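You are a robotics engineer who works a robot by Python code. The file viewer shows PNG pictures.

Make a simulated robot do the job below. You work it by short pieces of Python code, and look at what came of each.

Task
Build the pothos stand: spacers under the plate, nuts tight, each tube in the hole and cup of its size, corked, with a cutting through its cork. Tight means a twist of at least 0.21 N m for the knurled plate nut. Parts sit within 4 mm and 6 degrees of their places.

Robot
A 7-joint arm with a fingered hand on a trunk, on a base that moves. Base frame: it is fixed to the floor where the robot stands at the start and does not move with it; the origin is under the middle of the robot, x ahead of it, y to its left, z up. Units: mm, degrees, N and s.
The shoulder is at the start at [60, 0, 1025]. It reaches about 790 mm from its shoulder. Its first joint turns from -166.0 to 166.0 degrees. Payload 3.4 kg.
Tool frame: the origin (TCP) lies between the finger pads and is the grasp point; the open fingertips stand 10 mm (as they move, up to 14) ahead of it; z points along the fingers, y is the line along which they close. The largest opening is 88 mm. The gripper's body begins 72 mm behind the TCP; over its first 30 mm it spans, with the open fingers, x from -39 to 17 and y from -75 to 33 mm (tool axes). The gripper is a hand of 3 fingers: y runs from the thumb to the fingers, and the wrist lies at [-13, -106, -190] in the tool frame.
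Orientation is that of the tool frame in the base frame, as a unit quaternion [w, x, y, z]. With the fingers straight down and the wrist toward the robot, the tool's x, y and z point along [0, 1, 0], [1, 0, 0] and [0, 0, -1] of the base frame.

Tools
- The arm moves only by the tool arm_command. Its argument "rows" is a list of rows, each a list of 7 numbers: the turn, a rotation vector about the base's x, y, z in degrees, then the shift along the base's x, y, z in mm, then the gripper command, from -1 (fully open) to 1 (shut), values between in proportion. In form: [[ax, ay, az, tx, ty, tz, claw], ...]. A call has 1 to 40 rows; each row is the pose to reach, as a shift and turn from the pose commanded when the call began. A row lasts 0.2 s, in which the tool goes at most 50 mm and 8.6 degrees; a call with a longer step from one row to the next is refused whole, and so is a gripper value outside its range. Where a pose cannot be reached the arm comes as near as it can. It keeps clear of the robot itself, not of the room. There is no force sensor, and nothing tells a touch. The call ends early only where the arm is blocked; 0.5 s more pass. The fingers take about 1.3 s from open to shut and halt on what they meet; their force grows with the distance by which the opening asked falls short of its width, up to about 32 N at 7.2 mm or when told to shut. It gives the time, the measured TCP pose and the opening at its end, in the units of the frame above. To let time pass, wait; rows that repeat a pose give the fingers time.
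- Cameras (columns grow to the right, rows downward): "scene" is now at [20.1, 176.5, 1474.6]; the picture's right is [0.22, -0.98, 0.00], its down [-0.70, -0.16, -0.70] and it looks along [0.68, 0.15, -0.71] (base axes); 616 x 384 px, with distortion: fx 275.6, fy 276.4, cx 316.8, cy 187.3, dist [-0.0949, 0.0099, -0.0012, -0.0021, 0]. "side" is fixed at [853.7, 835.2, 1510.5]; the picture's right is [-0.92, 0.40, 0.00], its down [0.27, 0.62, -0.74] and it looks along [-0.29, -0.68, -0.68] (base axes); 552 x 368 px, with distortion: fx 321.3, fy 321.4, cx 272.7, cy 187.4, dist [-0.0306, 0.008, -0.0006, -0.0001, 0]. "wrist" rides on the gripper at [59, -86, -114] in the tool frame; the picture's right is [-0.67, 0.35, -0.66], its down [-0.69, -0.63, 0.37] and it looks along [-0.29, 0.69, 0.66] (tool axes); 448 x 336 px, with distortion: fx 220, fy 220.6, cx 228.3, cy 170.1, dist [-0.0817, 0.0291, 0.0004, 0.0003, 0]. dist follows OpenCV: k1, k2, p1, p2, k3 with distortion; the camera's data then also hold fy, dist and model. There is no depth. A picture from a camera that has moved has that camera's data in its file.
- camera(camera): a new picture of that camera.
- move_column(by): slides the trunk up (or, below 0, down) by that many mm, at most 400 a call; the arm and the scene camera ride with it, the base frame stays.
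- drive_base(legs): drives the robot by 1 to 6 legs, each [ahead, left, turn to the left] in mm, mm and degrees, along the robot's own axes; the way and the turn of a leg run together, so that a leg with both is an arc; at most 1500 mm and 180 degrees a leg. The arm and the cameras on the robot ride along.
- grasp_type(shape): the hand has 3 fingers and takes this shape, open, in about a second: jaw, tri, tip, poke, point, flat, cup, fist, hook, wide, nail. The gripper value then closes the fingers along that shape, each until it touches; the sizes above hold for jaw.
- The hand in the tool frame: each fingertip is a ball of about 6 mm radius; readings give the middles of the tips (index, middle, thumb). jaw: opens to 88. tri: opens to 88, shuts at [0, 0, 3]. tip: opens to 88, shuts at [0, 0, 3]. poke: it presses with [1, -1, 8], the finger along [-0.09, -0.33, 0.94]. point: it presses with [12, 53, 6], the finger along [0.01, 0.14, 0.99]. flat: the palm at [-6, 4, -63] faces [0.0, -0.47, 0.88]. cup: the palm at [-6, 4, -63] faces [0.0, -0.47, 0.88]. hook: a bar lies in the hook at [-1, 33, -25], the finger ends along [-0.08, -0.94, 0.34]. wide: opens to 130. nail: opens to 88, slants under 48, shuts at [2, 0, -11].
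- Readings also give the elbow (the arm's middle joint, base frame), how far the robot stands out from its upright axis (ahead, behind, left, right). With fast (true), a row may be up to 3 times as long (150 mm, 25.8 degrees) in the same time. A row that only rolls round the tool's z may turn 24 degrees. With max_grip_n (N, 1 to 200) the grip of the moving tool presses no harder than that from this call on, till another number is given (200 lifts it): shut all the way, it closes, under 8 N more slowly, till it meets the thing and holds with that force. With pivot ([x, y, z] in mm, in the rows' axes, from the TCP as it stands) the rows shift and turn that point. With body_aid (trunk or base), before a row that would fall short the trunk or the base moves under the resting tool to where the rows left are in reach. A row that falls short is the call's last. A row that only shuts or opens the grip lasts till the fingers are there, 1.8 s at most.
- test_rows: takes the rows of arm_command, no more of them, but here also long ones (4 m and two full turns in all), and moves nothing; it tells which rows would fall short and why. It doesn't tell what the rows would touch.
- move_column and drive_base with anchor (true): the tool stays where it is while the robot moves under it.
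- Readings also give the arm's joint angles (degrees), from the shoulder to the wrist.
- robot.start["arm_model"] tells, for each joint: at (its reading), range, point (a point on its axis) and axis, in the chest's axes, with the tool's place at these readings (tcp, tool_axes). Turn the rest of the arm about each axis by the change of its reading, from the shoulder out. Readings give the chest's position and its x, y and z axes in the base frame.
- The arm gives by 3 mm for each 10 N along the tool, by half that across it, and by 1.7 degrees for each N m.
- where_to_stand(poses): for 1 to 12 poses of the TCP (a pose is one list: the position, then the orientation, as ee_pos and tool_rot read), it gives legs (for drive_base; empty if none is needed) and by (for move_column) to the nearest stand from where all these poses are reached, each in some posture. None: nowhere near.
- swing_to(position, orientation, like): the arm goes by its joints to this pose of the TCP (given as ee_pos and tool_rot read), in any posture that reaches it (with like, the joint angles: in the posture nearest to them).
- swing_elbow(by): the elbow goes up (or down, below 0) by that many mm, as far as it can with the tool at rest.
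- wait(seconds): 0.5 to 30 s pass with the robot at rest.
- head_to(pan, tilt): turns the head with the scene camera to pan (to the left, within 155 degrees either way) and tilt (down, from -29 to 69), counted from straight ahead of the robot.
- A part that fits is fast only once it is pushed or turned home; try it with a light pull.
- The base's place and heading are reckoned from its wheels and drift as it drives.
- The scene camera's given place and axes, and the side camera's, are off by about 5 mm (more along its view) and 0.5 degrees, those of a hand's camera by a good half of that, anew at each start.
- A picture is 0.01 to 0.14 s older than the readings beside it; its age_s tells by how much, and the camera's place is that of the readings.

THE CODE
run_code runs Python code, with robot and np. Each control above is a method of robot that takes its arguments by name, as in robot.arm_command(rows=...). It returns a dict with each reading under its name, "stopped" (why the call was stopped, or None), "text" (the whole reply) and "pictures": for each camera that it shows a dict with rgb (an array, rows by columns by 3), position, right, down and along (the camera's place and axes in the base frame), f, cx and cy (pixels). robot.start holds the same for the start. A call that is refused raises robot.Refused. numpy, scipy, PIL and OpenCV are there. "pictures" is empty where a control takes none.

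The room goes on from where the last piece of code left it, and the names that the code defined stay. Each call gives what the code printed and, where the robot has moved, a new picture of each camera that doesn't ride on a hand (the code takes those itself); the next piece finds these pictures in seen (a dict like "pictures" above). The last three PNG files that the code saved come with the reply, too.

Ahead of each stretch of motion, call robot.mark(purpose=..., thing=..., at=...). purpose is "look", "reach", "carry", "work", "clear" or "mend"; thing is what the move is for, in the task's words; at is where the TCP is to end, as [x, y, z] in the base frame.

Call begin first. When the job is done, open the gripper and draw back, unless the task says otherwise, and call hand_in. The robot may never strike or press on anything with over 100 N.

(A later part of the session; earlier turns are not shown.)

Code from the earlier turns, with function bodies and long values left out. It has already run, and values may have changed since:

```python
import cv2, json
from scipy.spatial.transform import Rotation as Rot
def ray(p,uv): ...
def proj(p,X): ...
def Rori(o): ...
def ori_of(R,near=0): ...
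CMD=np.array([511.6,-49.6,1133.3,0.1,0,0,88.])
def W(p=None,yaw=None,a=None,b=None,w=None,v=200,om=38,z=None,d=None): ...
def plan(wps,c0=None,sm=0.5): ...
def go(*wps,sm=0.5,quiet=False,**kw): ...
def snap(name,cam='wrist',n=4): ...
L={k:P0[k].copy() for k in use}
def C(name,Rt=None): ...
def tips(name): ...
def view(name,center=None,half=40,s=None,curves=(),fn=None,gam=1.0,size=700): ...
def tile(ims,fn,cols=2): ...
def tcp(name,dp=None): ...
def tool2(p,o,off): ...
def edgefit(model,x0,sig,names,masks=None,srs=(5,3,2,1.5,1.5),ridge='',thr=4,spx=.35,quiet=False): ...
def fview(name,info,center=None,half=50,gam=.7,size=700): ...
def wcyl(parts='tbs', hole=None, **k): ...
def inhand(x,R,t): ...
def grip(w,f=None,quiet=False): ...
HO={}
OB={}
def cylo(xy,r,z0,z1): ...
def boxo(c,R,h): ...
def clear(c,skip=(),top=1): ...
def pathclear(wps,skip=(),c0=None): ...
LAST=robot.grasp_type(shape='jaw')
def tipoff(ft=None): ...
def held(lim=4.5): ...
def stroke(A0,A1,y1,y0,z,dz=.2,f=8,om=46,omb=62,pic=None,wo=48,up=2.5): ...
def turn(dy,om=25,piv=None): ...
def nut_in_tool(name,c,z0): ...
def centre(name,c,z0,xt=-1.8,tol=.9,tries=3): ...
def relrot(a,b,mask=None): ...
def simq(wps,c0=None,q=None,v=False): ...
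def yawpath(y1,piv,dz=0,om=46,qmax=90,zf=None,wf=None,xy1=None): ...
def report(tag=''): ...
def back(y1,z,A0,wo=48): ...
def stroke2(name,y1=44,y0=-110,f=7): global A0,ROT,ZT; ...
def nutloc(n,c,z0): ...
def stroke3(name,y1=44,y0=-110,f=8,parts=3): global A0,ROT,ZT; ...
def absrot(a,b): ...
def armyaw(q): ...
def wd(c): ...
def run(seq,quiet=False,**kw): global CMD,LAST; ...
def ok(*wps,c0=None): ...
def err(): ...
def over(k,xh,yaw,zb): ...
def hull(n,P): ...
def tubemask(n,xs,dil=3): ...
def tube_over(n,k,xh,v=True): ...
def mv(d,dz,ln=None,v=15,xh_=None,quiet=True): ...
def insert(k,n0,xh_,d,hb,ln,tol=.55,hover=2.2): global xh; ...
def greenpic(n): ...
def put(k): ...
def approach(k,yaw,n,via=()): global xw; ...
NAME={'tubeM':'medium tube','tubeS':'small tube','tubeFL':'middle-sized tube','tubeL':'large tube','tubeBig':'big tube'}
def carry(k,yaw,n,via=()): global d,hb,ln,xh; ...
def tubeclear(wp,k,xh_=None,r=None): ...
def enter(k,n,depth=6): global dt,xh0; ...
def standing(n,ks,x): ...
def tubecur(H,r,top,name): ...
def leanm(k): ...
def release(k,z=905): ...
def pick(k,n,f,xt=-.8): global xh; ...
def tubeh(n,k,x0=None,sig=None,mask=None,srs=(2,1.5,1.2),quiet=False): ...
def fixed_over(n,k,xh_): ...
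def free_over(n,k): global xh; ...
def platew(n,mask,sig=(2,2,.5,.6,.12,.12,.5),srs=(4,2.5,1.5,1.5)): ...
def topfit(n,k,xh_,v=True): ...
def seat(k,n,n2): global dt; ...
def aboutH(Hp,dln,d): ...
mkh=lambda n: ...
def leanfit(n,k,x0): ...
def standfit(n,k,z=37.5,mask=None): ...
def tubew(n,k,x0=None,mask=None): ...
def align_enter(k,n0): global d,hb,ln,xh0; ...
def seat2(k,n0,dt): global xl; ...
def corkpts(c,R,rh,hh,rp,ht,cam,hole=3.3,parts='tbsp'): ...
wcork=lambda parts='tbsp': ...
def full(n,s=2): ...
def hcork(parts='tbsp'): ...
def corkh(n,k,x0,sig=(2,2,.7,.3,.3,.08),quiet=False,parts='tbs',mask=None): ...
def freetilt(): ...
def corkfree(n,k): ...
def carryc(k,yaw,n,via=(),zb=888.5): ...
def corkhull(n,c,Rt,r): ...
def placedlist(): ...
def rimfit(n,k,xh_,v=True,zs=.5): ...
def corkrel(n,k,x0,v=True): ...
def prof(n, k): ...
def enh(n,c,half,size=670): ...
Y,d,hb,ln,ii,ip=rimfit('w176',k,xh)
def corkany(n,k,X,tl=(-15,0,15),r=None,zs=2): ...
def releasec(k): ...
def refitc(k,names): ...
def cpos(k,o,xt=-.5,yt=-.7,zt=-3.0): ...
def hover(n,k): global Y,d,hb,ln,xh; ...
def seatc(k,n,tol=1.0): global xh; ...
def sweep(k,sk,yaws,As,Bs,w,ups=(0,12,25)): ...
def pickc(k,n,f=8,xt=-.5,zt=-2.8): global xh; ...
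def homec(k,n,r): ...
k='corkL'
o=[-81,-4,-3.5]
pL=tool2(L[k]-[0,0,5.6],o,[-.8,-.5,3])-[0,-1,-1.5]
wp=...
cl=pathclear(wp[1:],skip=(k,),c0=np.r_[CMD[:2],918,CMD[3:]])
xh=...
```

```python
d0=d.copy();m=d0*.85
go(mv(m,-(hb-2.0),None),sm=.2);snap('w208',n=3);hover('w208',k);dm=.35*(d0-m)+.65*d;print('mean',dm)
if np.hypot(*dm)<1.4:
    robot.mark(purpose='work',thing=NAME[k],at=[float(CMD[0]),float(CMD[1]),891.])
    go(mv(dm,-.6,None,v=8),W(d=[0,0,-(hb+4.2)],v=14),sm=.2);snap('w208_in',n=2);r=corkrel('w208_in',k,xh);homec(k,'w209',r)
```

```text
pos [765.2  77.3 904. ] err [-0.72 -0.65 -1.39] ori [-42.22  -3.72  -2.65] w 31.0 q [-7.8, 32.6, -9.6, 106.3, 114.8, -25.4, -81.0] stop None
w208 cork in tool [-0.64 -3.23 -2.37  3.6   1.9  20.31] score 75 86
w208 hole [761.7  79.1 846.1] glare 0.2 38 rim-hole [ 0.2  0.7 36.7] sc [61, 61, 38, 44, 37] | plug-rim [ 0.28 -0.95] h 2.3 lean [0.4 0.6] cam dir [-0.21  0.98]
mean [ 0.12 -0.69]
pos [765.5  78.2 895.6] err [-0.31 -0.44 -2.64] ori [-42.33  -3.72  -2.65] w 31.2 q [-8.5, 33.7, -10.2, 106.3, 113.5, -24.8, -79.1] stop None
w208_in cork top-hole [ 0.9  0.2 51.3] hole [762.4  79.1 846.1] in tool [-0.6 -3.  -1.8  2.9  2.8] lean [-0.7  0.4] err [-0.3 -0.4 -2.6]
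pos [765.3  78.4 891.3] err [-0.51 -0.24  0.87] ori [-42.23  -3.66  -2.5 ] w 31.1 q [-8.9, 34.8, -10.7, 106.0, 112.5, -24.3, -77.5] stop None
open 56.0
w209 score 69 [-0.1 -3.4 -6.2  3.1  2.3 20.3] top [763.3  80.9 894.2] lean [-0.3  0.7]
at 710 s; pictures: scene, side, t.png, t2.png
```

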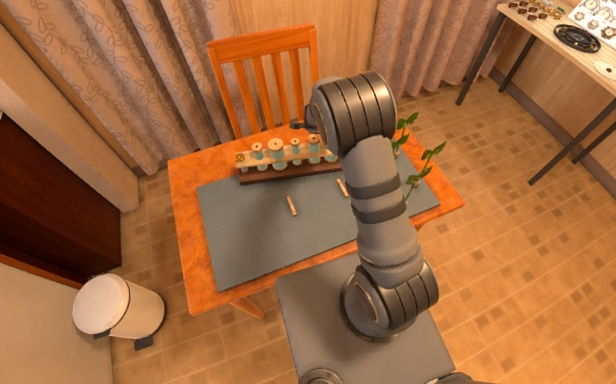

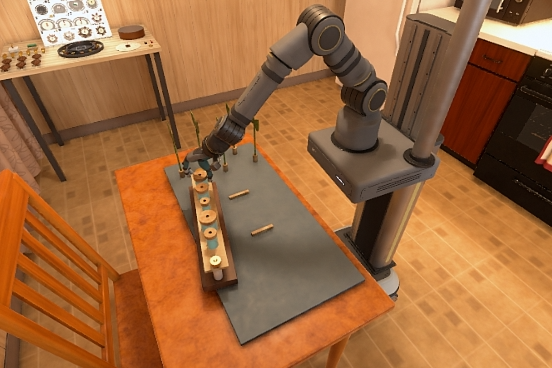

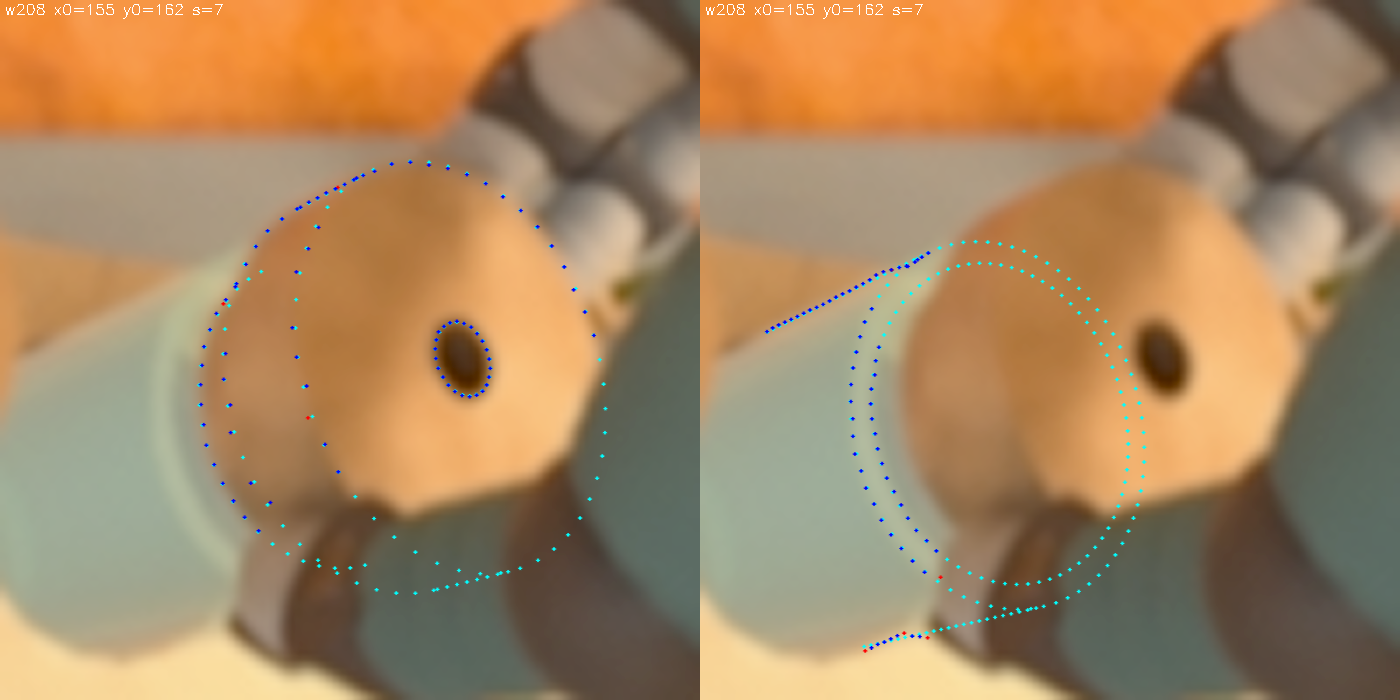

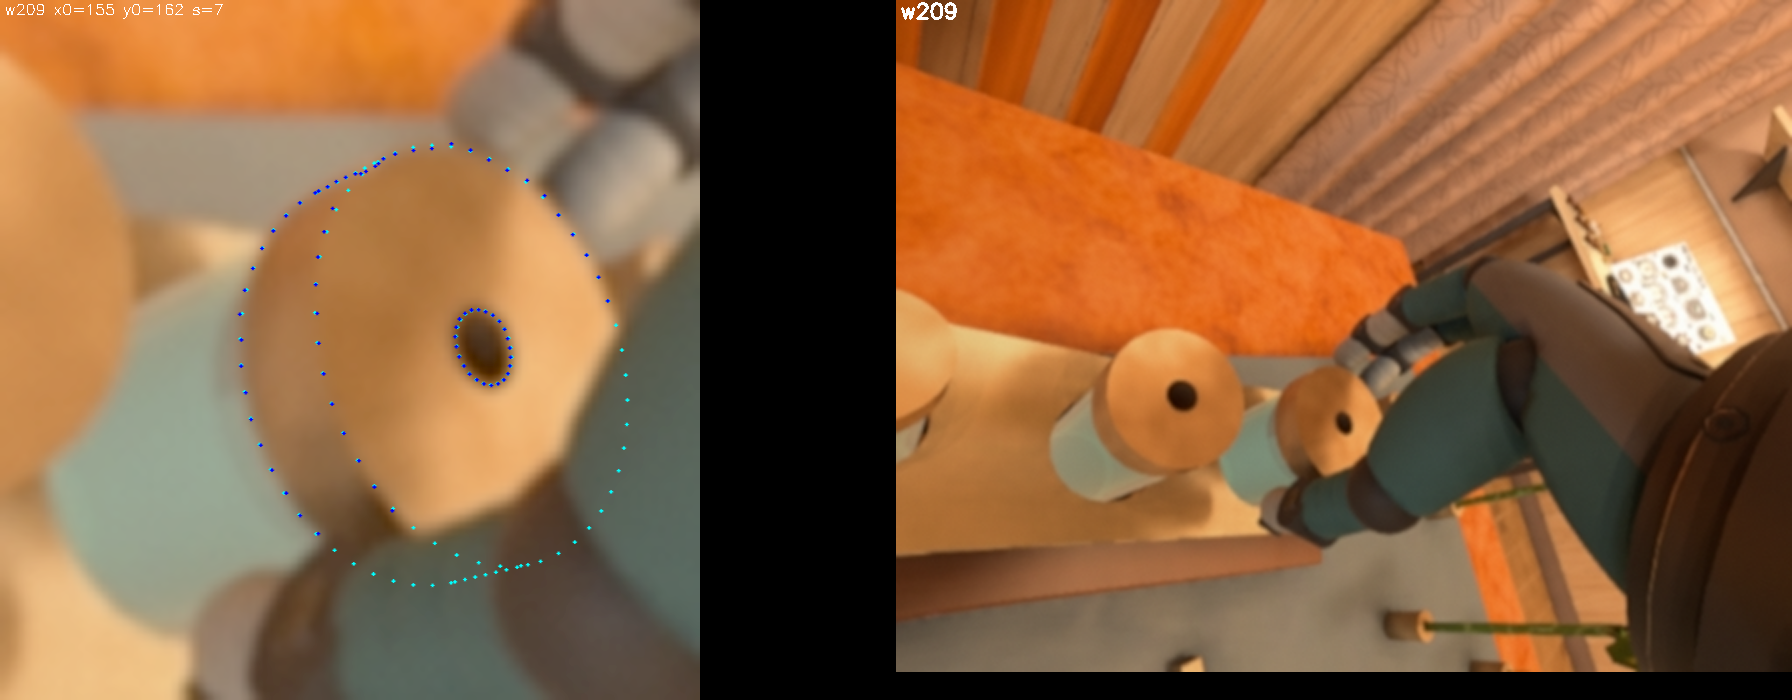

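```python
print([(j['range']) for j in robot.start['arm_model']['joints']] if 'joints' in robot.start['arm_model'] else robot.start['arm_model'])
print(LAST['elbow'] if 'elbow' in LAST else LAST.keys())
tile([full('w191'),full('w197'),full('w205'),full('w206')],'t.png')
```

```text
{'at': [-1.95, -31.98, -44.62, 121.49, 3.35, 54.2, -44.9], 'range': [[-164.0, 164.0], [-84.0, 118.0], [-147.0, 147.0], [2.0, 147.0], [-164.0, 164.0], [-115.0, 115.0], [-172.0, 172.0]], 'point': [[60.8, -0.2, -153.2], [60.9, -0.2, 0.3], [19.6, -1.7, 66.6], [-55.2, -28.3, 234.2], [21.2, -97.9, 253.5], [192.6, -218.6, 227.6], [234.7, -218.5, 171.7]], 'axis': [[-0.0009, 0.0002, -1.0], [-0.034, 0.9994, 0.0003], [-0.5286, -0.0182, 0.8487], [0.5715, 0.7316, 0.3717], [0.8113, -0.5716, -0.1225], [0.5634, 0.7086, 0.4249], [0.6012, 0.0011, -0.7991]], 'slides': [False, False, False, False, False, False, False], 'tcp': [298.4, -205.7, 37.8], 'tool_axes': [[-0.0009, 1.0, 0.0007], [1.0, 0.0009, -0.0007], [-0.0007, 0.0007, -1.0]]}
[452.2, 176.0, 1286.8]
at 710 s; pictures: t.png
```

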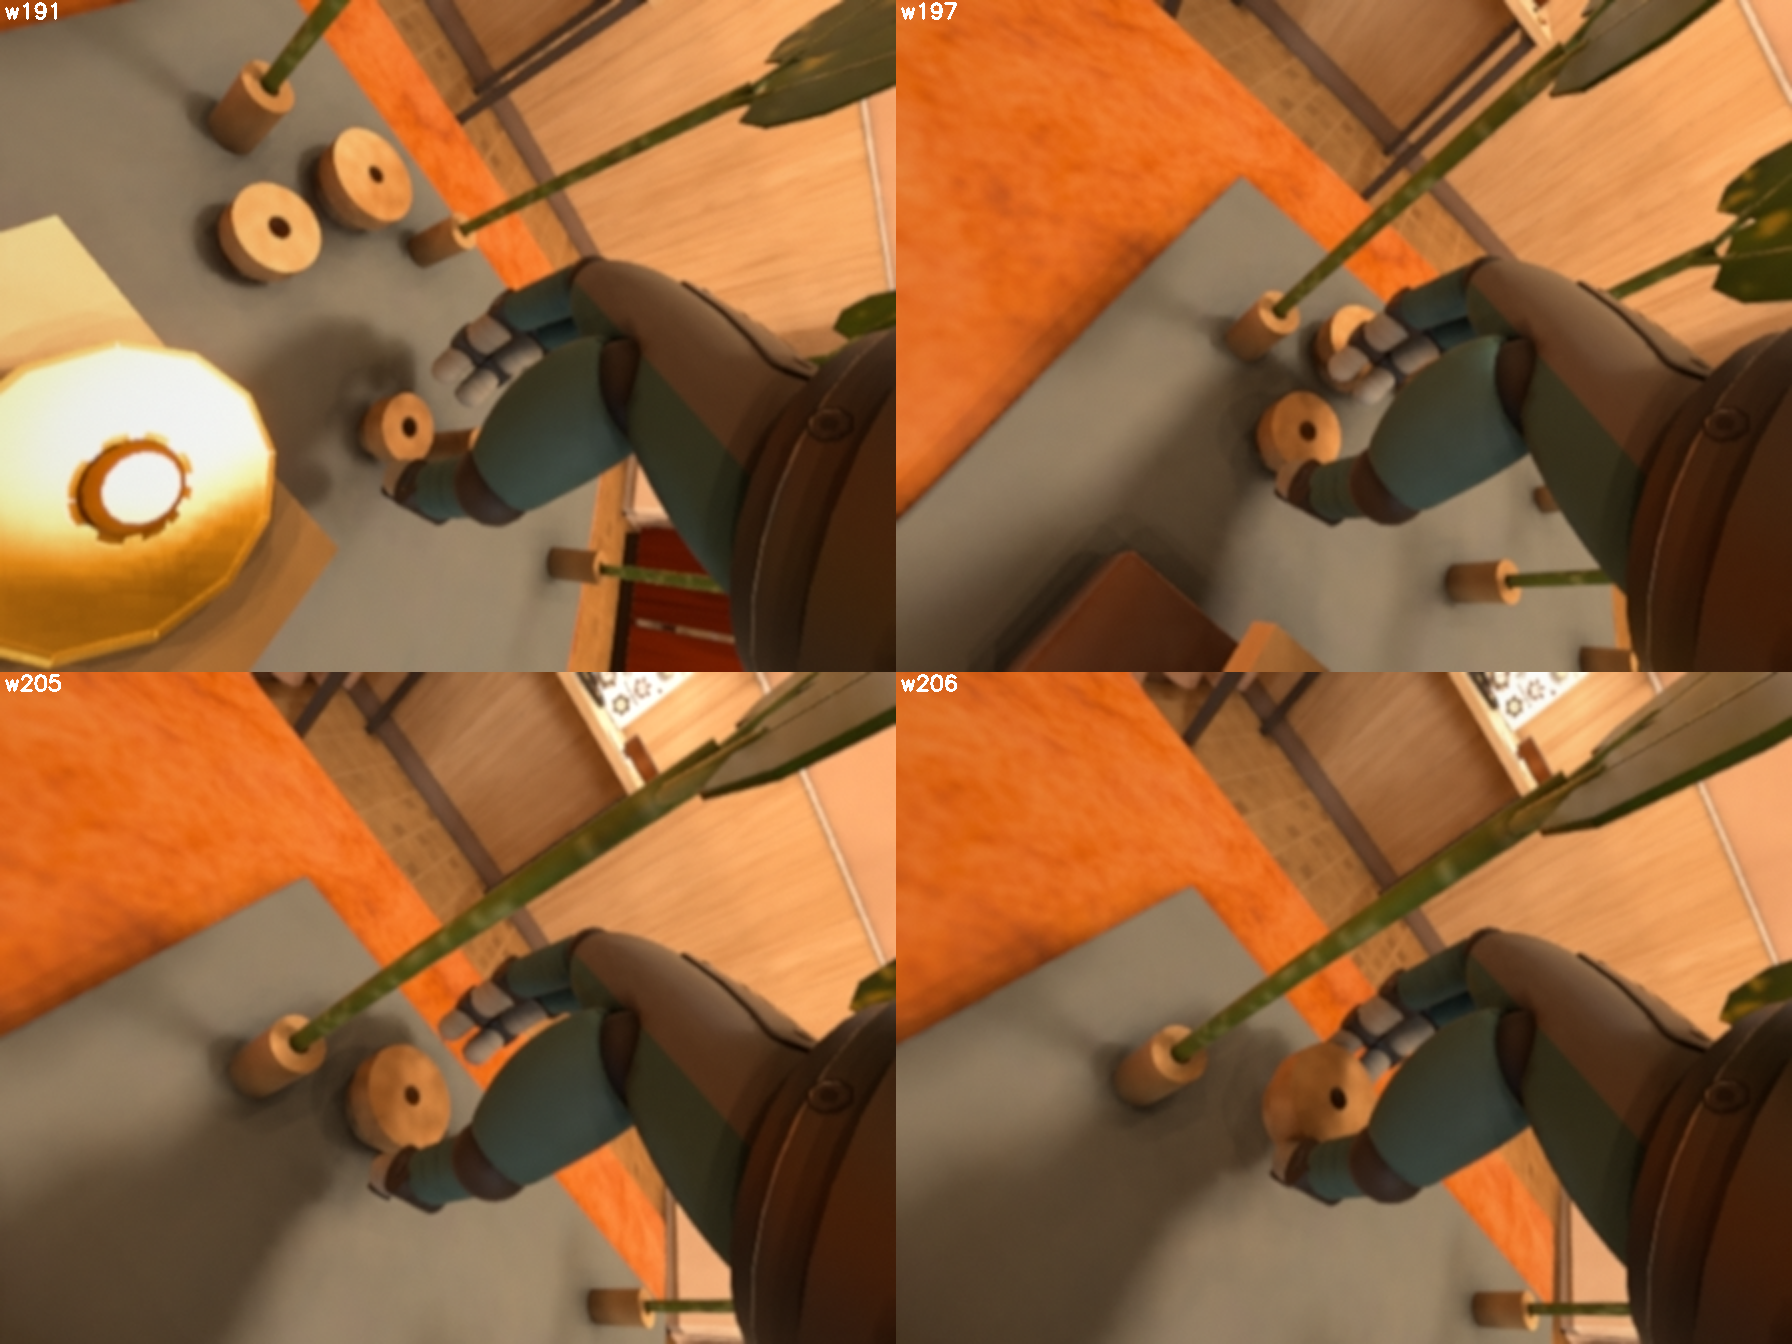

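```python
def rodpts(A,B,r,cam,m=30):
    u=(B-A)/np.linalg.norm(B-A);v=cam-A;vh=v-u*(v@u);D=np.linalg.norm(vh);e1=vh/D;e2=np.cross(u,e1);al=np.arccos(r/D);s=np.linspace(0,1,m)[:,None]
    P=np.vstack([A+(B-A)*s+r*(np.cos(al)*e1+sg*np.sin(al)*e2) for sg in(-1,1)]);return P,np.tile(u,(2*m,1)),np.array(['s']*(2*m))
wstem=lambda x,n,cam:rodpts(np.r_[x[:2]+.05*x[2:4],795],np.r_[x[:2]+1.05*x[2:4],895],x[4],cam)
def green(n):
    I=C(n)['rgb'].astype(float);return (I[...,1]-I[...,2])/(I[...,1]+I[...,2]+20)-(I[...,0]-I[...,1])/(I[...,0]+I[...,1]+20)*1.5
ST={};vs=dict(c1=['w124','w123','w22','w191'],c2=['w162','w161','w124','w103'],c3=['w162','w161','w197','w209','w167','w103','w124'],c4=['w191','w197','w103','w162','w168','w169'],c5=['w191','w197','w205','w206','w103','w162','w169'])
ims=[]
for c_,ns in vs.items():
    best=None
    for dx in(-3,0,3):
      for dy in(-3,0,3):
        x,ii=edgefit(wstem,[*HO[c_][:2],dx,dy,2.5],[1,1,2,2,.1],ns,srs=(2.5,1.5),thr=5,quiet=True);sc=sum(np.exp(-.5*(ii[n]['e']/.5)**2).sum() for n in ns)
        if best is None or sc>best[0]:best=(sc,x,ii)
    x,ii=edgefit(wstem,best[1],[1,1,2,2,.4],ns,srs=(1.5,1.2),thr=5);ST[c_]=x;ims+=[fview(n,ii,np.r_[x[:2],850],110) for n in ns[:2]]
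tile([cv2.resize(i,(480,480)) for i in ims],'t.png',4)
```

```text
fit [530.11 -76.28  -0.49   2.74   2.63] sd [0.21 0.26 0.43 0.64 0.04] {'w124': (60, 0.27), 'w123': (60, 0.18), 'w22': (54, 0.41), 'w191': (25, 0.22)}
fit [ 586.44 -151.73    1.81    3.53    2.51] sd [0.13 0.75 0.18 0.89 0.04] {'w162': (55, 0.53), 'w161': (59, 0.38), 'w124': (57, 0.07), 'w103': (2, 0.03)}
fit [648.72 -69.91  -0.91  -1.74   2.67] sd [0.06 0.09 0.1  0.22 0.02] {'w161': (60, 0.2), 'w197': (23, 0.05), 'w209': (60, 0.14), 'w167': (60, 0.67), 'w124': (51, 0.31)}
fit [ 716.   -142.16    1.06    1.48    2.6 ] sd [0.06 0.17 0.09 0.26 0.03] {'w191': (60, 0.18), 'w197': (2, 0.75), 'w103': (60, 0.3), 'w162': (57, 0.21), 'w168': (57, 0.25), 'w169': (41, 0.11)}
fit [803.16 -97.7    0.83  -0.13   2.6 ] sd [0.05 0.13 0.07 0.23 0.02] {'w191': (2, 0.55), 'w197': (15, 0.76), 'w205': (57, 0.28), 'w206': (35, 0.56), 'w103': (60, 0.32), 'w162': (13, 0.09), 'w169': (58, 0.13)}
at 710 s; pictures: t.png
```

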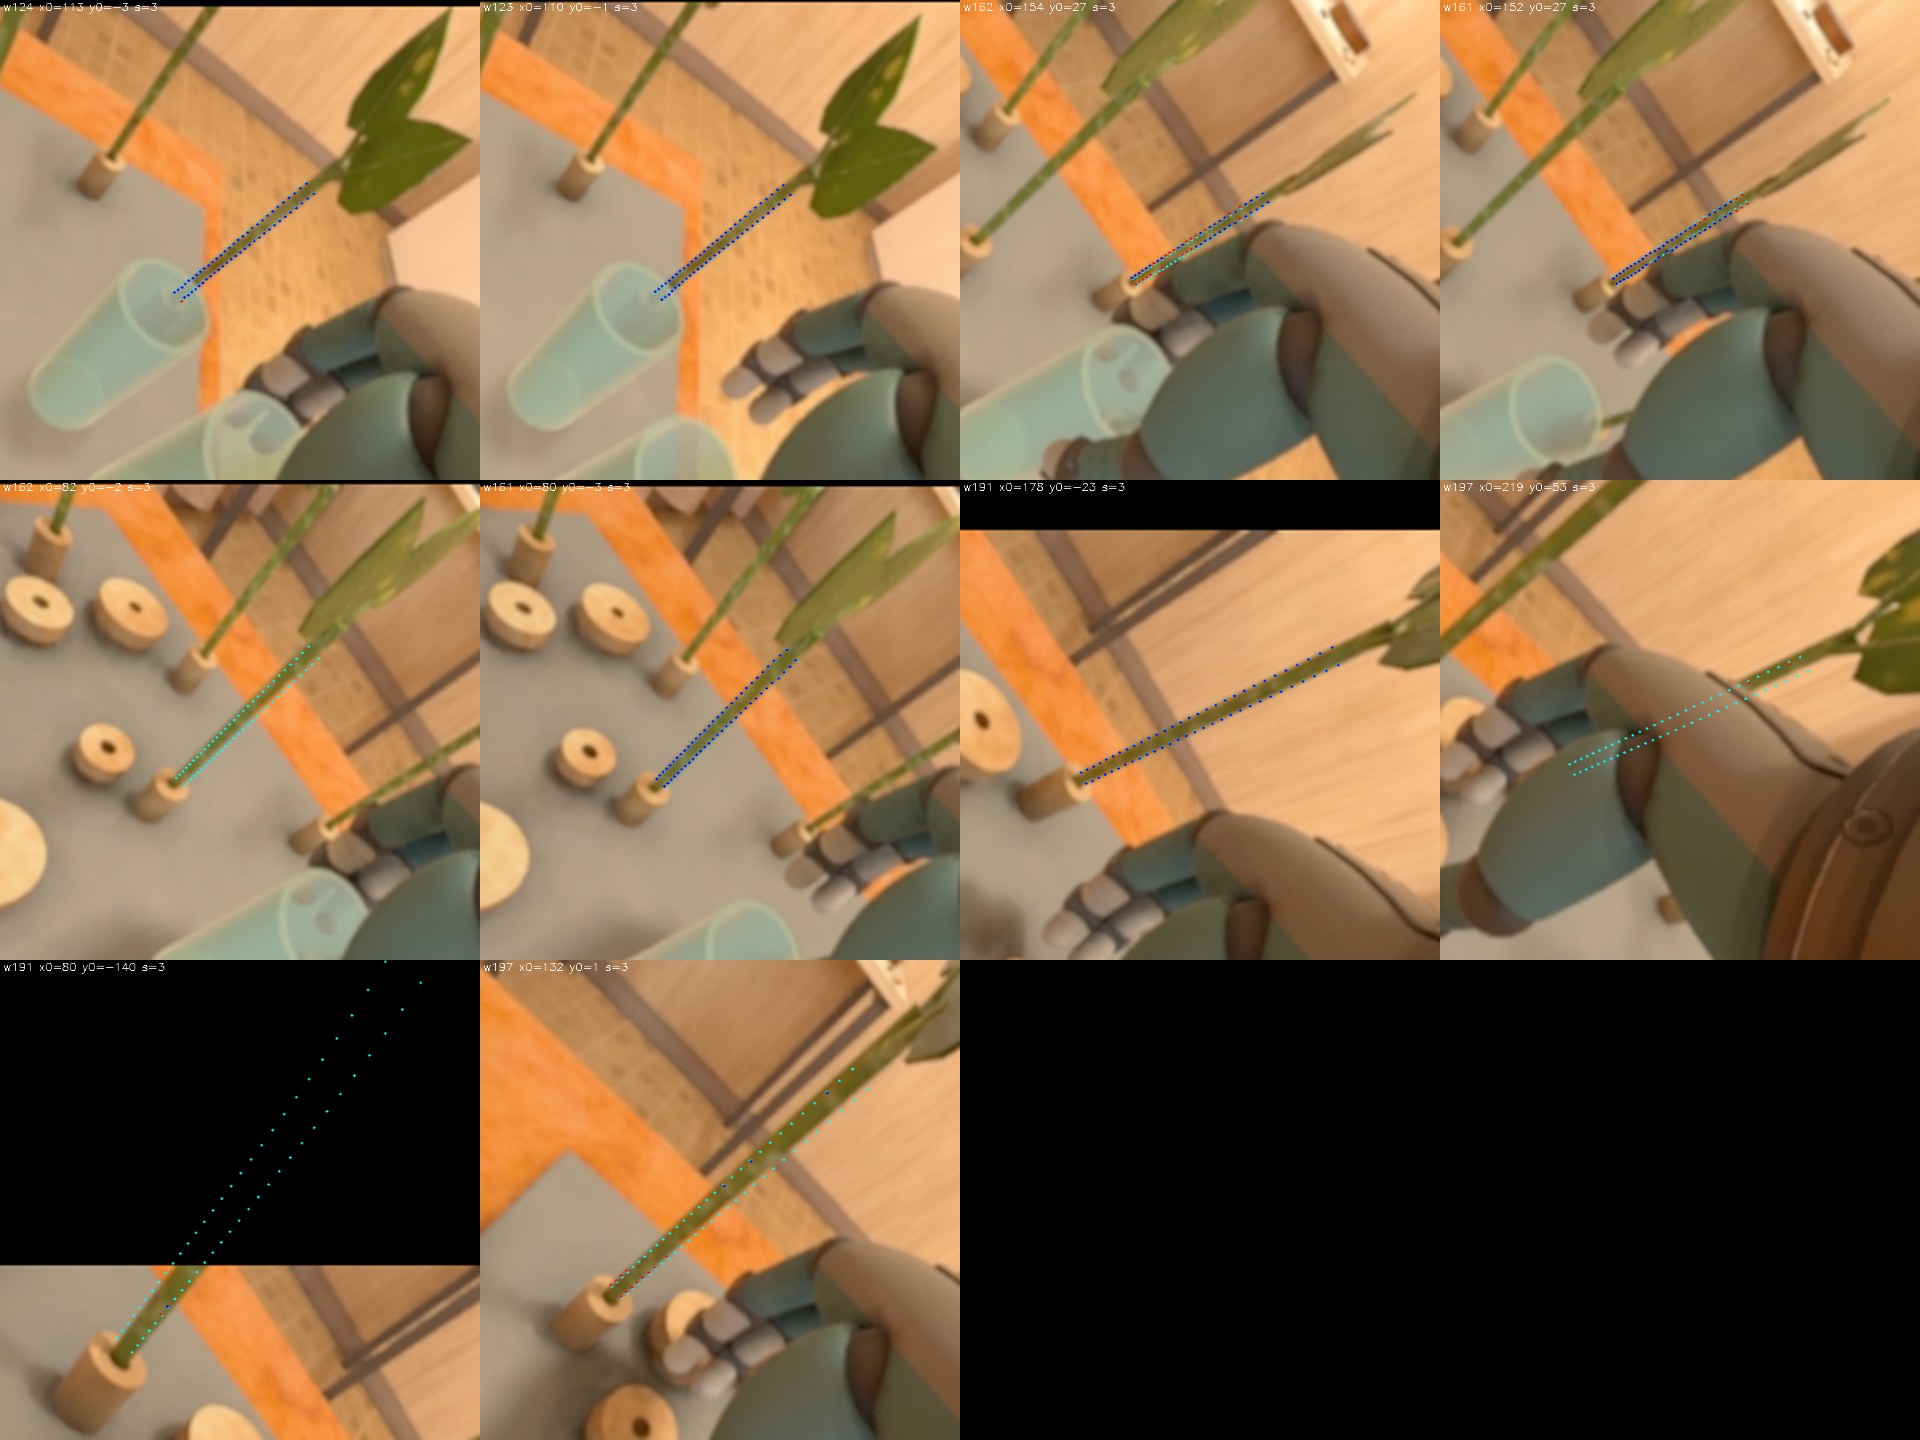

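```python
def onleaf(n,c_,uv):
    o,d=ray(C(n),uv);X0=np.r_[ST[c_][:2]+1.35*ST[c_][2:4],925];nn=np.array([1,.08,0]);X=o+d*((X0-o)@nn)/(d@nn);return (X[1]-X0[1]).round(0),X[2].round(0)
print([onleaf('w124','c1',[(u-896)/2-.25,(v-672)/2-.25]) for u,v in[(1432,822),(1432,842),(1440,860),(1470,860),(1552,795),(1500,777),(1445,785),(1442,765),(1470,722),(1535,675),(1520,735),(1485,780)]])
print([onleaf('w103','c4',[u/2-.25,v/2-.25]) for u,v in[(612,160),(615,175),(622,187),(650,183),(712,141),(675,128),(622,128),(630,105),(697,55),(690,95)]])
print([onleaf('w191','c4',[u/2-.25,v/2-.25]) for u,v in[(745,93),(742,122),(765,127),(830,110),(770,58),(780,38)]])
def pose(psi,b=85,a=0):return [psi-90,a,b]
SHL=np.array(LAST['chest position'])
def qpath(wps):
    q=np.array(LAST['joint angles']);c0=CMD.copy()
    for w in wps:
        r=simq([w],c0=c0,q=q);q=r[0];c0=plan([w],c0)[-1];print(c0.round(0),r,'wd',wd(c0).round())
qpath([W(z=925),W([680,40,930],-90,0,40),W([630,-50,885],*pose(-45)),W([650,-69,885]),W(z=940),W([700,200,1020],*pose(-20)),W([794,309,1020],*pose(-10)),W(z=915),W(d=[-50,10,0]),W([540,-30,900],*pose(-55)),W([530,-74,885]),W(z=940),W([786,251,1020],*pose(-10)),W(z=915),W([587,-150,885],*pose(-50)),W([716,-141,885],*pose(-40)),W([803,-98,885],*pose(-20)),W([762,79,1020],*pose(0)),W(z=915)])
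```

```text
[(np.float64(3.0), np.float64(910.0)), (np.float64(14.0), np.float64(909.0)), (np.float64(26.0), np.float64(911.0)), (np.float64(36.0), np.float64(924.0)), (np.float64(34.0), np.float64(958.0)), (np.float64(8.0), np.float64(943.0)), (np.float64(-12.0), np.float64(920.0)), (np.float64(-26.0), np.float64(921.0)), (np.float64(-37.0), np.float64(939.0)), (np.float64(-29.0), np.float64(968.0)), (np.float64(-5.0), np.float64(955.0)), (np.float64(3.0), np.float64(938.0))]
[(np.float64(0.0), np.float64(908.0)), (np.float64(13.0), np.float64(907.0)), (np.float64(25.0), np.float64(909.0)), (np.float64(35.0), np.float64(924.0)), (np.float64(33.0), np.float64(956.0)), (np.float64(9.0), np.float64(944.0)), (np.float64(-19.0), np.float64(918.0)), (np.float64(-34.0), np.float64(926.0)), (np.float64(-32.0), np.float64(967.0)), (np.float64(-7.0), np.float64(956.0))]
[(np.float64(0.0), np.float64(908.0)), (np.float64(20.0), np.float64(906.0)), (np.float64(29.0), np.float64(910.0)), (np.float64(35.0), np.float64(923.0)), (np.float64(-19.0), np.float64(917.0)), (np.float64(-33.0), np.float64(921.0))]
[766.  79. 925. -42.  -4.  -3.  53.] (array([ -6.,  29.,  -8., 107., 118., -28., -85.]), 14, np.float64(0.0)) wd 398.0
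[680.  40. 930. -90.  -0.  40.  53.] (array([-21.,  18., -23., 138.,  69., -33.,  28.]), 89, np.float64(0.0)) wd 273.0
[ 630.  -50.  885. -135.   -0.   85.   53.] (array([-18.,  62., -15., 117.,  93., -73.,  84.]), 51, np.float64(0.0)) wd 358.0
[ 650.  -69.  885. -135.   -0.   85.   53.] (array([-15.,  63., -17., 113.,  91., -71.,  81.]), 7, np.float64(0.0)) wd 375.0
[ 650.  -69.  940. -135.   -0.   85.   53.] (array([-17.,  51., -19., 120.,  90., -71.,  77.]), 21, np.float64(0.0)) wd 348.0
[ 700.  200. 1020. -110.    0.   85.   53.] (array([-40.,  36.,  -4., 118.,  96., -86.,  60.]), 18, np.float64(0.0)) wd 356.0
[ 794.  309. 1020. -100.    0.   85.   53.] (array([-42.,  50.,  -2.,  88.,  92., -84.,  46.]), 35, np.float64(0.0)) wd 458.0
[ 794.  309.  915. -100.    0.   85.   53.] (array([-41.,  68.,  -2.,  79.,  91., -84.,  54.]), 25, np.float64(0.0)) wd 485.0
[ 744.  319.  915. -100.    0.   85.   53.] (array([-45.,  64.,   0.,  89.,  93., -88.,  59.]), 18, np.float64(0.0)) wd 457.0
[ 540.  -30.  900. -145.    0.   85.   53.] (array([-21.,  56., -11., 130., 106., -76.,  89.]), 26, np.float64(0.0)) wd 308.0
[ 530.  -74.  885. -145.    0.   85.   53.] (array([-17.,  61., -16., 129.,  99., -71.,  94.]), 12, np.float64(0.0)) wd 309.0
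[ 530.  -74.  940. -145.    0.   85.   53.] (array([-19.,  47., -19., 137.,  97., -72.,  88.]), 24, np.float64(0.0)) wd 276.0
[ 786.  251. 1020. -100.    0.   85.   53.] (array([-39.,  44.,  -6., 101.,  88., -79.,  52.]), 23, np.float64(0.0)) wd 417.0
[ 786.  251.  915. -100.    0.   85.   53.] (array([-39.,  63.,  -5.,  92.,  88., -79.,  62.]), 26, np.float64(0.0)) wd 447.0
[ 587. -150.  885. -140.    0.   85.   53.] (array([ -9.,  65., -25., 119.,  84., -64.,  91.]), 24, np.float64(0.0)) wd 351.0
[ 716. -141.  885. -130.    0.   85.   53.] (array([ -8.,  69., -25.,  98.,  82., -61.,  77.]), 29, np.float64(0.0)) wd 427.0
[ 803.  -98.  885. -110.    0.   85.   53.] (array([-11.,  72., -28.,  93.,  64., -55.,  85.]), 25, np.float64(0.0)) wd 445.0
[ 762.   79. 1020.  -90.    0.   85.   53.] (array([-36.,  34., -31., 130.,  51., -61.,  83.]), 34, np.float64(0.0)) wd 304.0
[762.  79. 915. -90.   0.  85.  53.] (array([-31.,  58., -24., 121.,  54., -67.,  96.]), 32, np.float64(0.0)) wd 344.0
at 710 s; pictures: none, as the robot has not moved
```

```python
for c_ in ST:
    x=ST[c_];OB[c_+'s']=cylo(x[:2]+.8*x[2:4],4,789,910);OB[c_+'l']=boxo(np.r_[x[:2]+1.4*x[2:4],937],OB[c_+'l'][2],[39,4,32]);NAME[c_]='cutting'
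def stemat(c_,z):return np.r_[ST[c_][:2]+ST[c_][2:4]*(z-790)/100,z]
def spose(c_,psi,zg=889,b=85):
    o=np.array([psi-90,0,b],float);u=np.r_[ST[c_][2:4],100];u/=np.linalg.norm(u);Q=Rot.align_vectors([u],[[0,0,1]])[0].as_matrix();R=Rot.from_rotvec(Rot.from_matrix(Q).as_rotvec()*.5).as_matrix()@Rori(o);o=ori_of(R,o[0])
    return tool2(stemat(c_,zg),o,[0,-.5,2.3])-[0,-.7,-1.4],o
c_='c3';p,o=spose(c_,-42);print(p,o);zt=Rori(o)[:,2]
for v1 in([735,60,935,-55,0,35],[715,55,935,-65,0,30],[720,40,945,-75,0,45],[740,50,950,-60,0,50],[730,40,945,-95,0,20],[720,30,945,-110,0,30]):
    wp=[W(z=922,v=80),W(v1[:3],*v1[3:],w=24,v=170),W(p-45*zt+[0,0,8],*o,v=170),W(p,v=70)]
    print(v1,simq(wp),pathclear(wp[1:],skip=(c_+'s',),c0=np.r_[CMD[:2],922,CMD[3:]]),len(plan(wp)))
```

```text
[645.79 -69.78 890.6 ] [-132.      0.55   84.86]
[735, 60, 935, -55, 0, 35] (array([  27.,   62.,   21.,  117.,   61., -100.,   76.]), 216, np.float64(0.0)) ((-6.2, 'c3l', 2), array([ 644.,  -14.,  911., -112.,    0.,   72.,   24.])) 26
[715, 55, 935, -65, 0, 30] (array([ -0.,  58.,  -4., 117.,  78., -81.,  83.]), 149, np.float64(0.0)) ((-4.9, 'c3l', 2), array([ 642.,  -13.,  912., -113.,    0.,   69.,   24.])) 25
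[720, 40, 945, -75, 0, 45] (array([  3.,  58.,  -1., 117.,  76., -84.,  83.]), 153, np.float64(0.0)) ((-6.9, 'c3l', 2), array([ 647.,  -14.,  916., -114.,    0.,   72.,   24.])) 25
[740, 50, 950, -60, 0, 50] (array([  35.,   65.,   28.,  117.,   55., -106.,   73.]), 215, np.float64(0.0)) ((-8.2, 'c3l', 2), array([ 645.,  -17.,  915., -114.,    0.,   76.,   24.])) 26
[730, 40, 945, -95, 0, 20] (array([-28.,  65., -29., 117.,  95., -60.,  85.]), 90, np.float64(0.0)) ((-8.2, 'c3l', 2), array([ 647.,  -17.,  915., -121.,    0.,   66.,   24.])) 26
[720, 30, 945, -110, 0, 30] (array([-32.,  68., -32., 117.,  98., -56.,  84.]), 84, np.float64(0.0)) ((-8.0, 'c3l', 2), array([ 649.,  -16.,  917., -125.,    0.,   66.,   24.])) 26
at 710 s; pictures: none, as the robot has not moved
```

```python
res=[]
for xy in([690,80],[720,90],[660,60]):
  for yw,b in((-100,10),(-110,25),(-90,15),(-120,20),(-80,30),(-125,40),(-90,0)):
    wp=[W(z=922,v=80),W([*xy,935],yw,0,b,w=24,v=170),W(p-60*zt+[0,0,3],*o,v=170),W(p,v=80)]
    s=simq(wp);cl=pathclear(wp[1:],skip=(c_+'s',),c0=np.r_[CMD[:2],922,CMD[3:]]);res.append((s[1],xy,yw,b,s[0],cl[0],len(plan(wp))))
for r_ in sorted(res,key=lambda r:r[0])[:12]:print(r_)
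```

```text
(70, [660, 60], -125, 40, array([-32.,  68., -33., 117.,  98., -56.,  84.]), (2.4, 'c3l', 7), 27)
(71, [690, 80], -125, 40, array([-35.,  70., -35., 117., 101., -53.,  84.]), (2.4, 'c3l', 7), 27)
(72, [720, 90], -125, 40, array([-37.,  71., -37., 117., 103., -51.,  83.]), (2.4, 'c3l', 7), 27)
(73, [690, 80], -120, 20, array([-34.,  69., -34., 117., 100., -54.,  84.]), (2.4, 'c3l', 7), 28)
(73, [720, 90], -120, 20, array([-36.,  71., -36., 117., 102., -52.,  83.]), (2.4, 'c3l', 7), 28)
(74, [660, 60], -120, 20, array([-31.,  67., -32., 117.,  98., -56.,  84.]), (2.4, 'c3l', 7), 28)
(76, [690, 80], -110, 25, array([-31.,  67., -31., 117.,  97., -57.,  85.]), (2.4, 'c3l', 7), 27)
(76, [720, 90], -110, 25, array([-33.,  69., -34., 117.,  99., -55.,  84.]), (2.4, 'c3l', 7), 27)
(77, [660, 60], -110, 25, array([-28.,  65., -29., 117.,  95., -60.,  85.]), (2.4, 'c3l', 7), 27)
(80, [690, 80], -80, 30, array([-17.,  61., -19., 117.,  88., -68.,  85.]), (2.4, 'c3l', 7), 25)
(81, [690, 80], -100, 10, array([-28.,  66., -29., 117.,  95., -60.,  85.]), (2.4, 'c3l', 7), 27)
(81, [690, 80], -90, 0, array([-25.,  64., -26., 117.,  93., -62.,  85.]), (2.5, 'c3l', 7), 28)
at 710 s; pictures: none, as the robot has not moved
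```

```python
ZG=887;p,o=spose(c_,-42,ZG);zt=Rori(o)[:,2]
wp=[W(z=922,v=80),W([690,80,935],-105,0,25,w=22,v=170,om=36),W(p-60*zt+[0,0,-1],*o,v=170,om=36),W(p,v=70)]
print(simq(wp),pathclear(wp[1:],skip=(c_+'s',),c0=np.r_[CMD[:2],922,CMD[3:]]),pathclear(wp[1:],skip=(c_+'s',c_+'l'),c0=np.r_[CMD[:2],922,CMD[3:]]))
if ok(*wp):
    robot.mark(purpose='reach',thing='cutting',at=p.tolist());go(*wp,sm=.45);print(LAST['fingertips'],LAST['elbow']);snap('w210',n=3);snap('sd210','side');snap('sc210','scene')
    cv=[np.linspace(stemat(c_,790),stemat(c_,908),30)]
    tile([view('w210',[224,168],half=168,curves=cv,size=1008),view('sd210',CMD[:3],half=50,curves=cv),view('sc210',CMD[:3],half=50,curves=cv)],'t.png')
```

```text
(array([-29.,  67., -30., 117.,  96., -59.,  85.]), 75, np.float64(0.0)) ((5.3, 'c3l', 7), array([ 644.,  -68.,  889., -132.,    1.,   85.,   22.])) ((15.1, 'c1l', 0), array([ 610.,  -35.,  893., -132.,    1.,   84.,   22.]))
pos [645.1 -70.5 887.1] err [-0.7  -0.76 -1.5 ] ori [-131.83    0.71   85.04] w 24.1 q [-29.3, 66.9, -30.2, 116.8, 95.7, -58.1, 85.4] stop None
[[5.8, 16.6, 2.8], [-8.6, 16.3, 2.9], [-0.4, -17.2, 2.2]] [505.7, 264.5, 1168.5]
at 716 s; pictures: scene, side
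```

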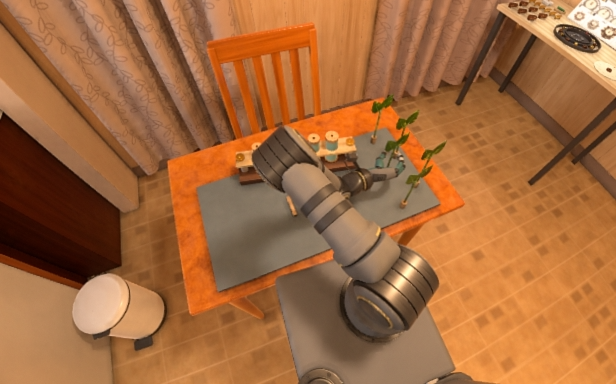

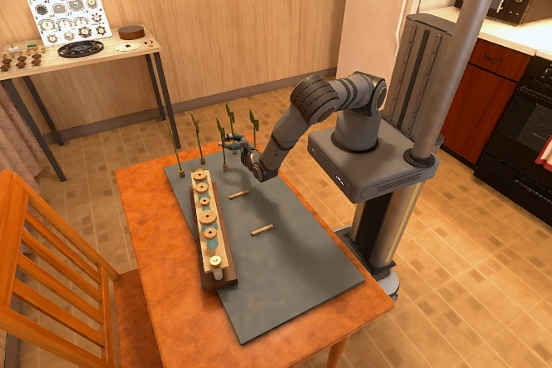

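```python
tile([view('w210',[240,200],half=136,curves=cv,size=820),view('sd210',CMD[:3],half=40,curves=cv),view('sc210',CMD[:3],half=40,curves=cv),full('w210')],'t.png')
```

```text
at 716 s; pictures: t.png
```

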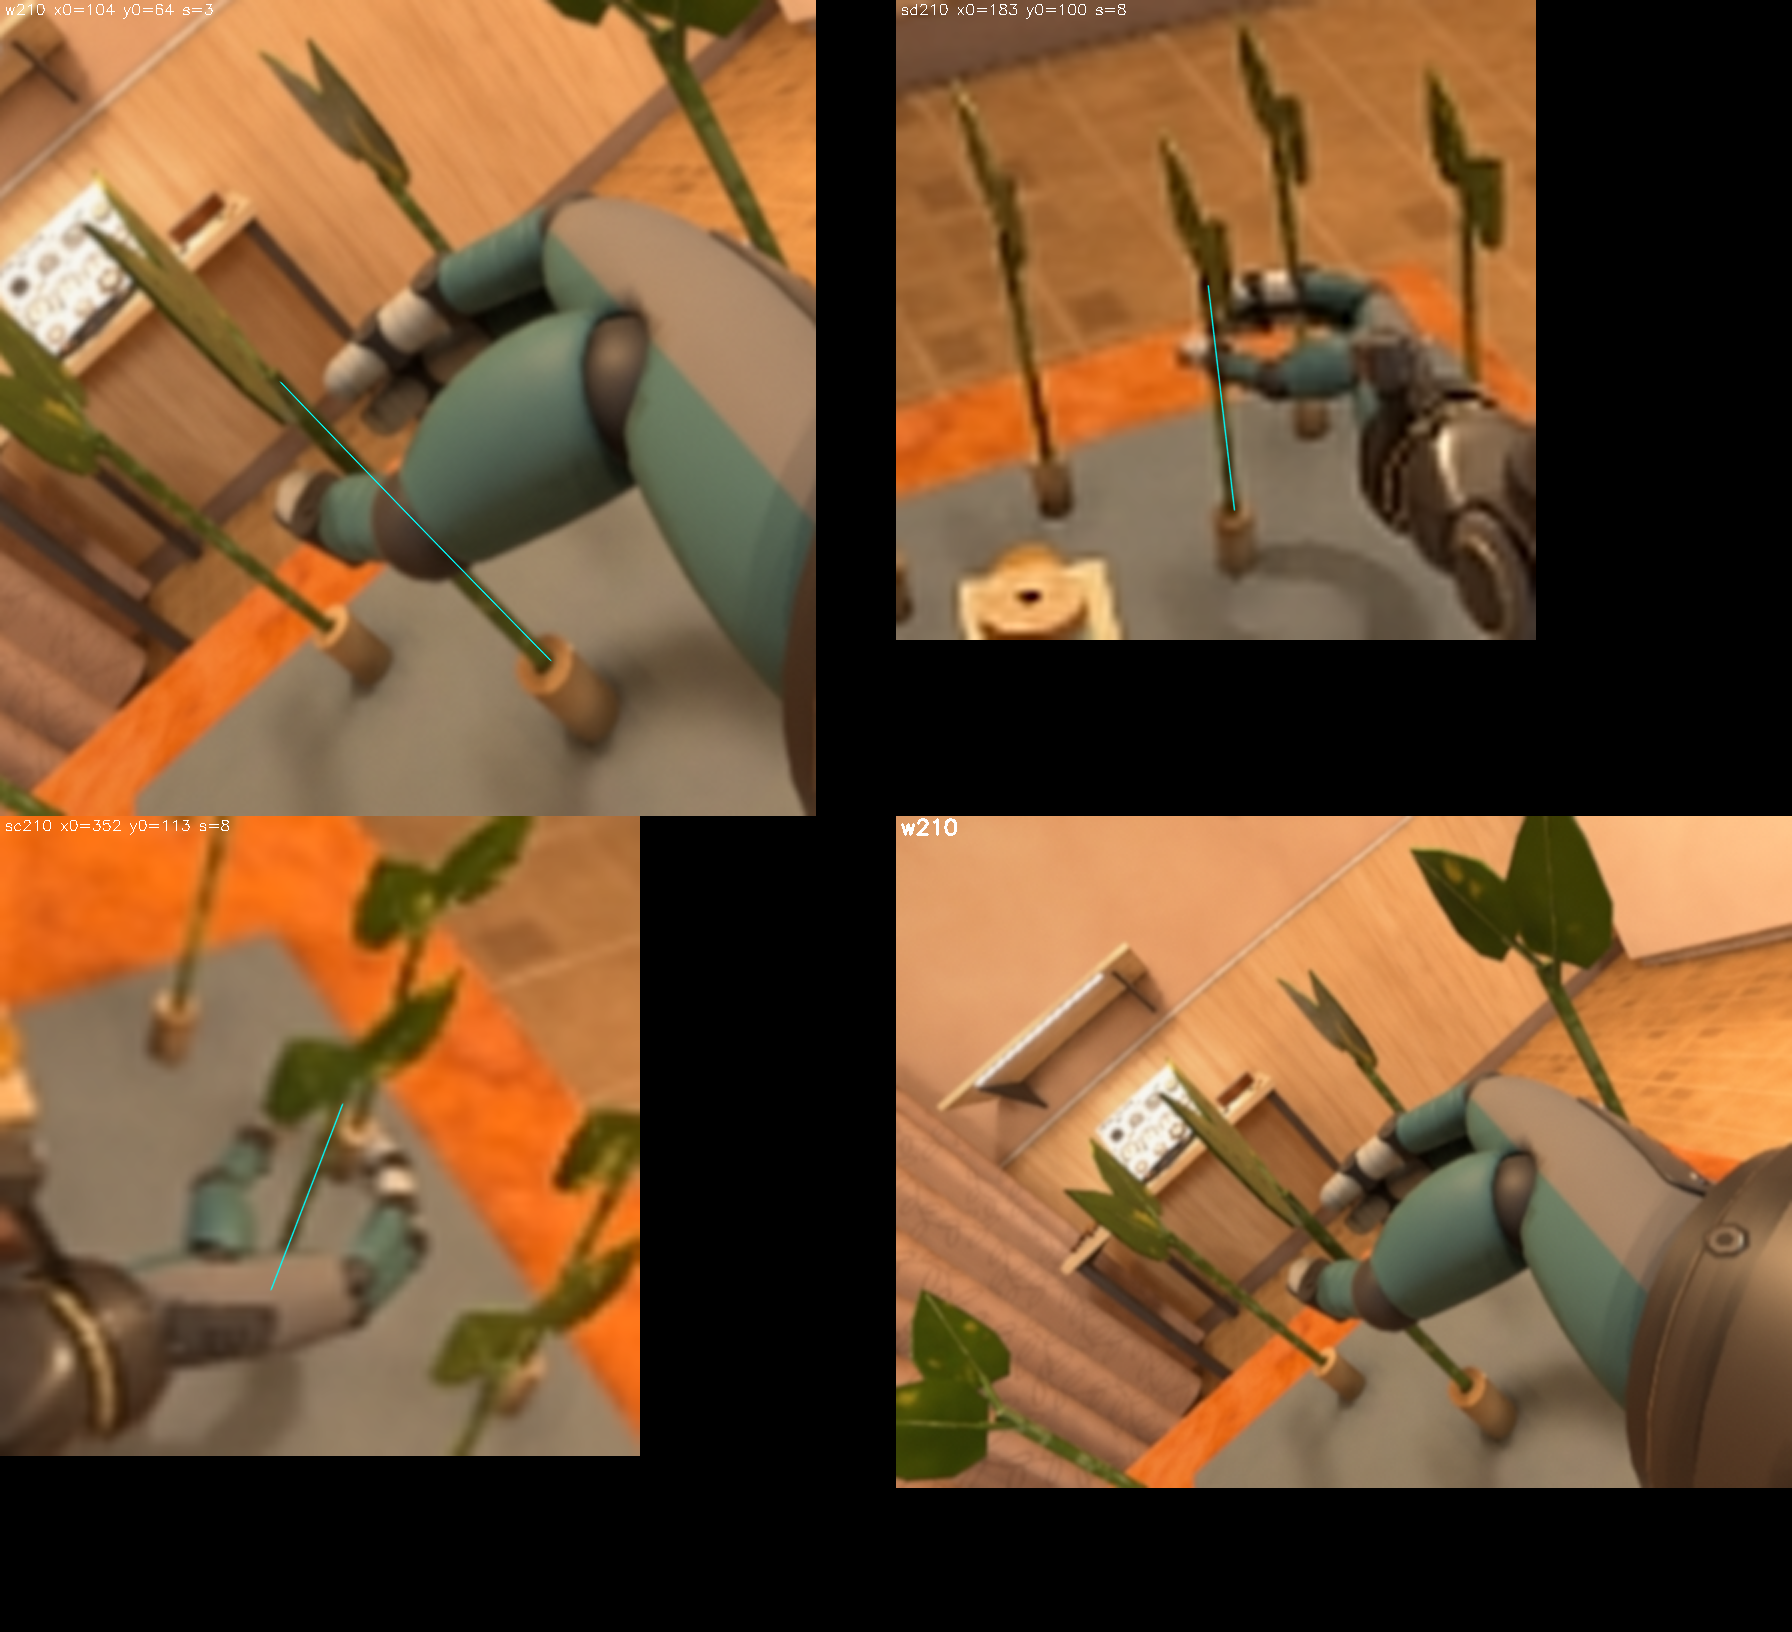

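```python
def stemtool(n,x):
    R,t=tcp(n);A=R.T@(np.r_[x[:2],790]-t);B=R.T@(np.r_[x[:2]+x[2:4],890]-t);u=(B-A)/np.linalg.norm(B-A);return A-u*A[0]/u[0],u
def thumbmask(n):
    p=C(n);M=np.zeros(p['rgb'].shape[:2],np.uint8);cv2.fillPoly(M,[np.array([[240,208],[262,178],[300,160],[340,130],[448,130],[448,336],[372,336],[362,300],[312,232],[262,262],[232,262],[222,240],[226,220]])],1)
    t=proj(p,tips(n)[2])[0];cv2.line(M,tuple(np.round(t+[2,2]).astype(int).tolist()),(243,240),1,29)
    return lambda u:M[np.clip(np.round(u[:,1]).astype(int),0,335),np.clip(np.round(u[:,0]).astype(int),0,447)]==0
def stemfree(n,c_):
    hx,ih=edgefit(wcyl('tsb'),HO[c_],[2,2,.6,.01,.01,.1,.01,.5],[n],masks={n:thumbmask(n)},srs=(4,2,1.5),quiet=True);dh=hx[:2]-HO[c_][:2]
    x0=ST[c_].copy();x0[:2]=.5*(x0[:2]+hx[:2]);x0[4]=2.6;best=None
    for s in(-2.5,0,2.5):
        e=np.array([C(n)['position'][1]-x0[1],x0[0]-C(n)['position'][0]]);e/=np.linalg.norm(e);xs=x0.copy();xs[2:4]+=s*e
        x,ii=edgefit(wstem,xs,[.7,.7,1.5,1.5,.05],[n],masks={n:thumbmask(n)},srs=(2.5,1.5,1.2),thr=5,quiet=True);sc=np.exp(-.5*(ii[n]['e']/.5)**2).sum()
        if best is None or sc>best[0]:best=(sc,x,ii)
    sc,x,ii=best;g,u=stemtool(n,x);print(n,'holder',hx[:3].round(1),'stem',x.round(1),'score %.0f/%d'%(sc,len(ii[n]['e'])),'in tool',g.round(1),'dir',np.degrees(u[1:]).round(1));return x,g,u,ii
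x,g,u,ii=stemfree('w210',c_);tile([fview('w210',ii,[245,240],70)],'t.png',1)
```

```text
w210 holder [651.1 -70.9 789.5] stem [650.3 -70.3  -0.9  -2.    2.6] score 27/28 in tool [ 0.  -1.4  4.4] dir [ 0.5 -4.6]
at 716 s; pictures: t.png
```

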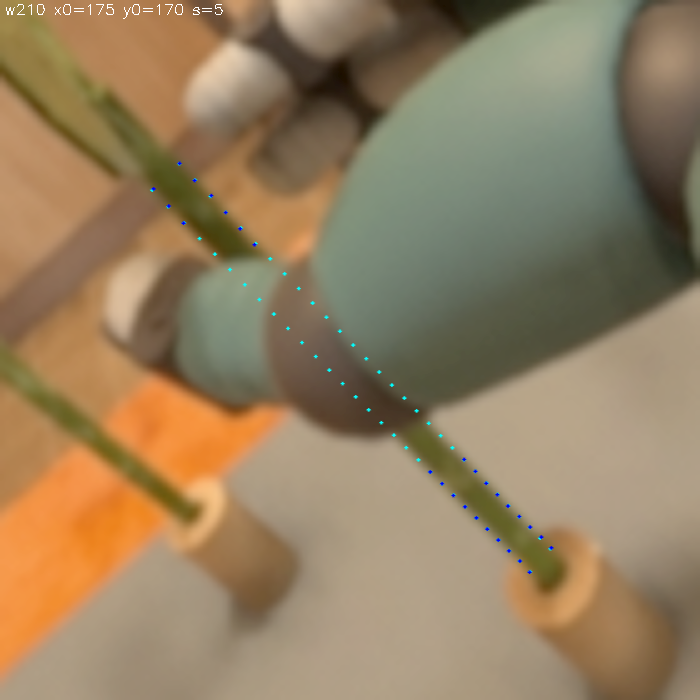

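```python
ST[c_]=x;R=Rori(CMD[3:6]);go(W(d=R@[0,-.7,1.9],v=20),sm=.2);snap('w211',n=2);x,g,u,ii=stemfree('w211',c_)
grip(0,5);snap('w212',n=3);x2,g2,u2,ii2=stemfree('w212',c_)
tile([fview('w211',ii,[245,240],70),fview('w212',ii2,[245,240],70)],'t.png')
```

```text
pos [647.4 -71.  887.7] err [-0.28 -0.51 -0.74] ori [-131.91    0.78   85.02] w 24.1 q [-29.1, 67.1, -30.1, 116.2, 95.8, -58.0, 85.2] stop None
w211 holder [652.3 -72.3 789.8] stem [651.5 -71.2  -0.9  -2.    2.6] score 28/29 in tool [ 0.  -0.5  3.4] dir [ 0.4 -4.6]
grip 4.8 [[5.9, 4.6, 3.2], [-9.5, 6.0, 2.9], [-0.2, -7.9, 2.6]]
w212 holder [651.7 -70.7 789.8] stem [651.6 -70.4  -2.6  -2.4   2.6] score 22/23 in tool [0.  0.6 1.8] dir [ 1.3 -5.2]
at 719 s; pictures: scene, side, t.png
```

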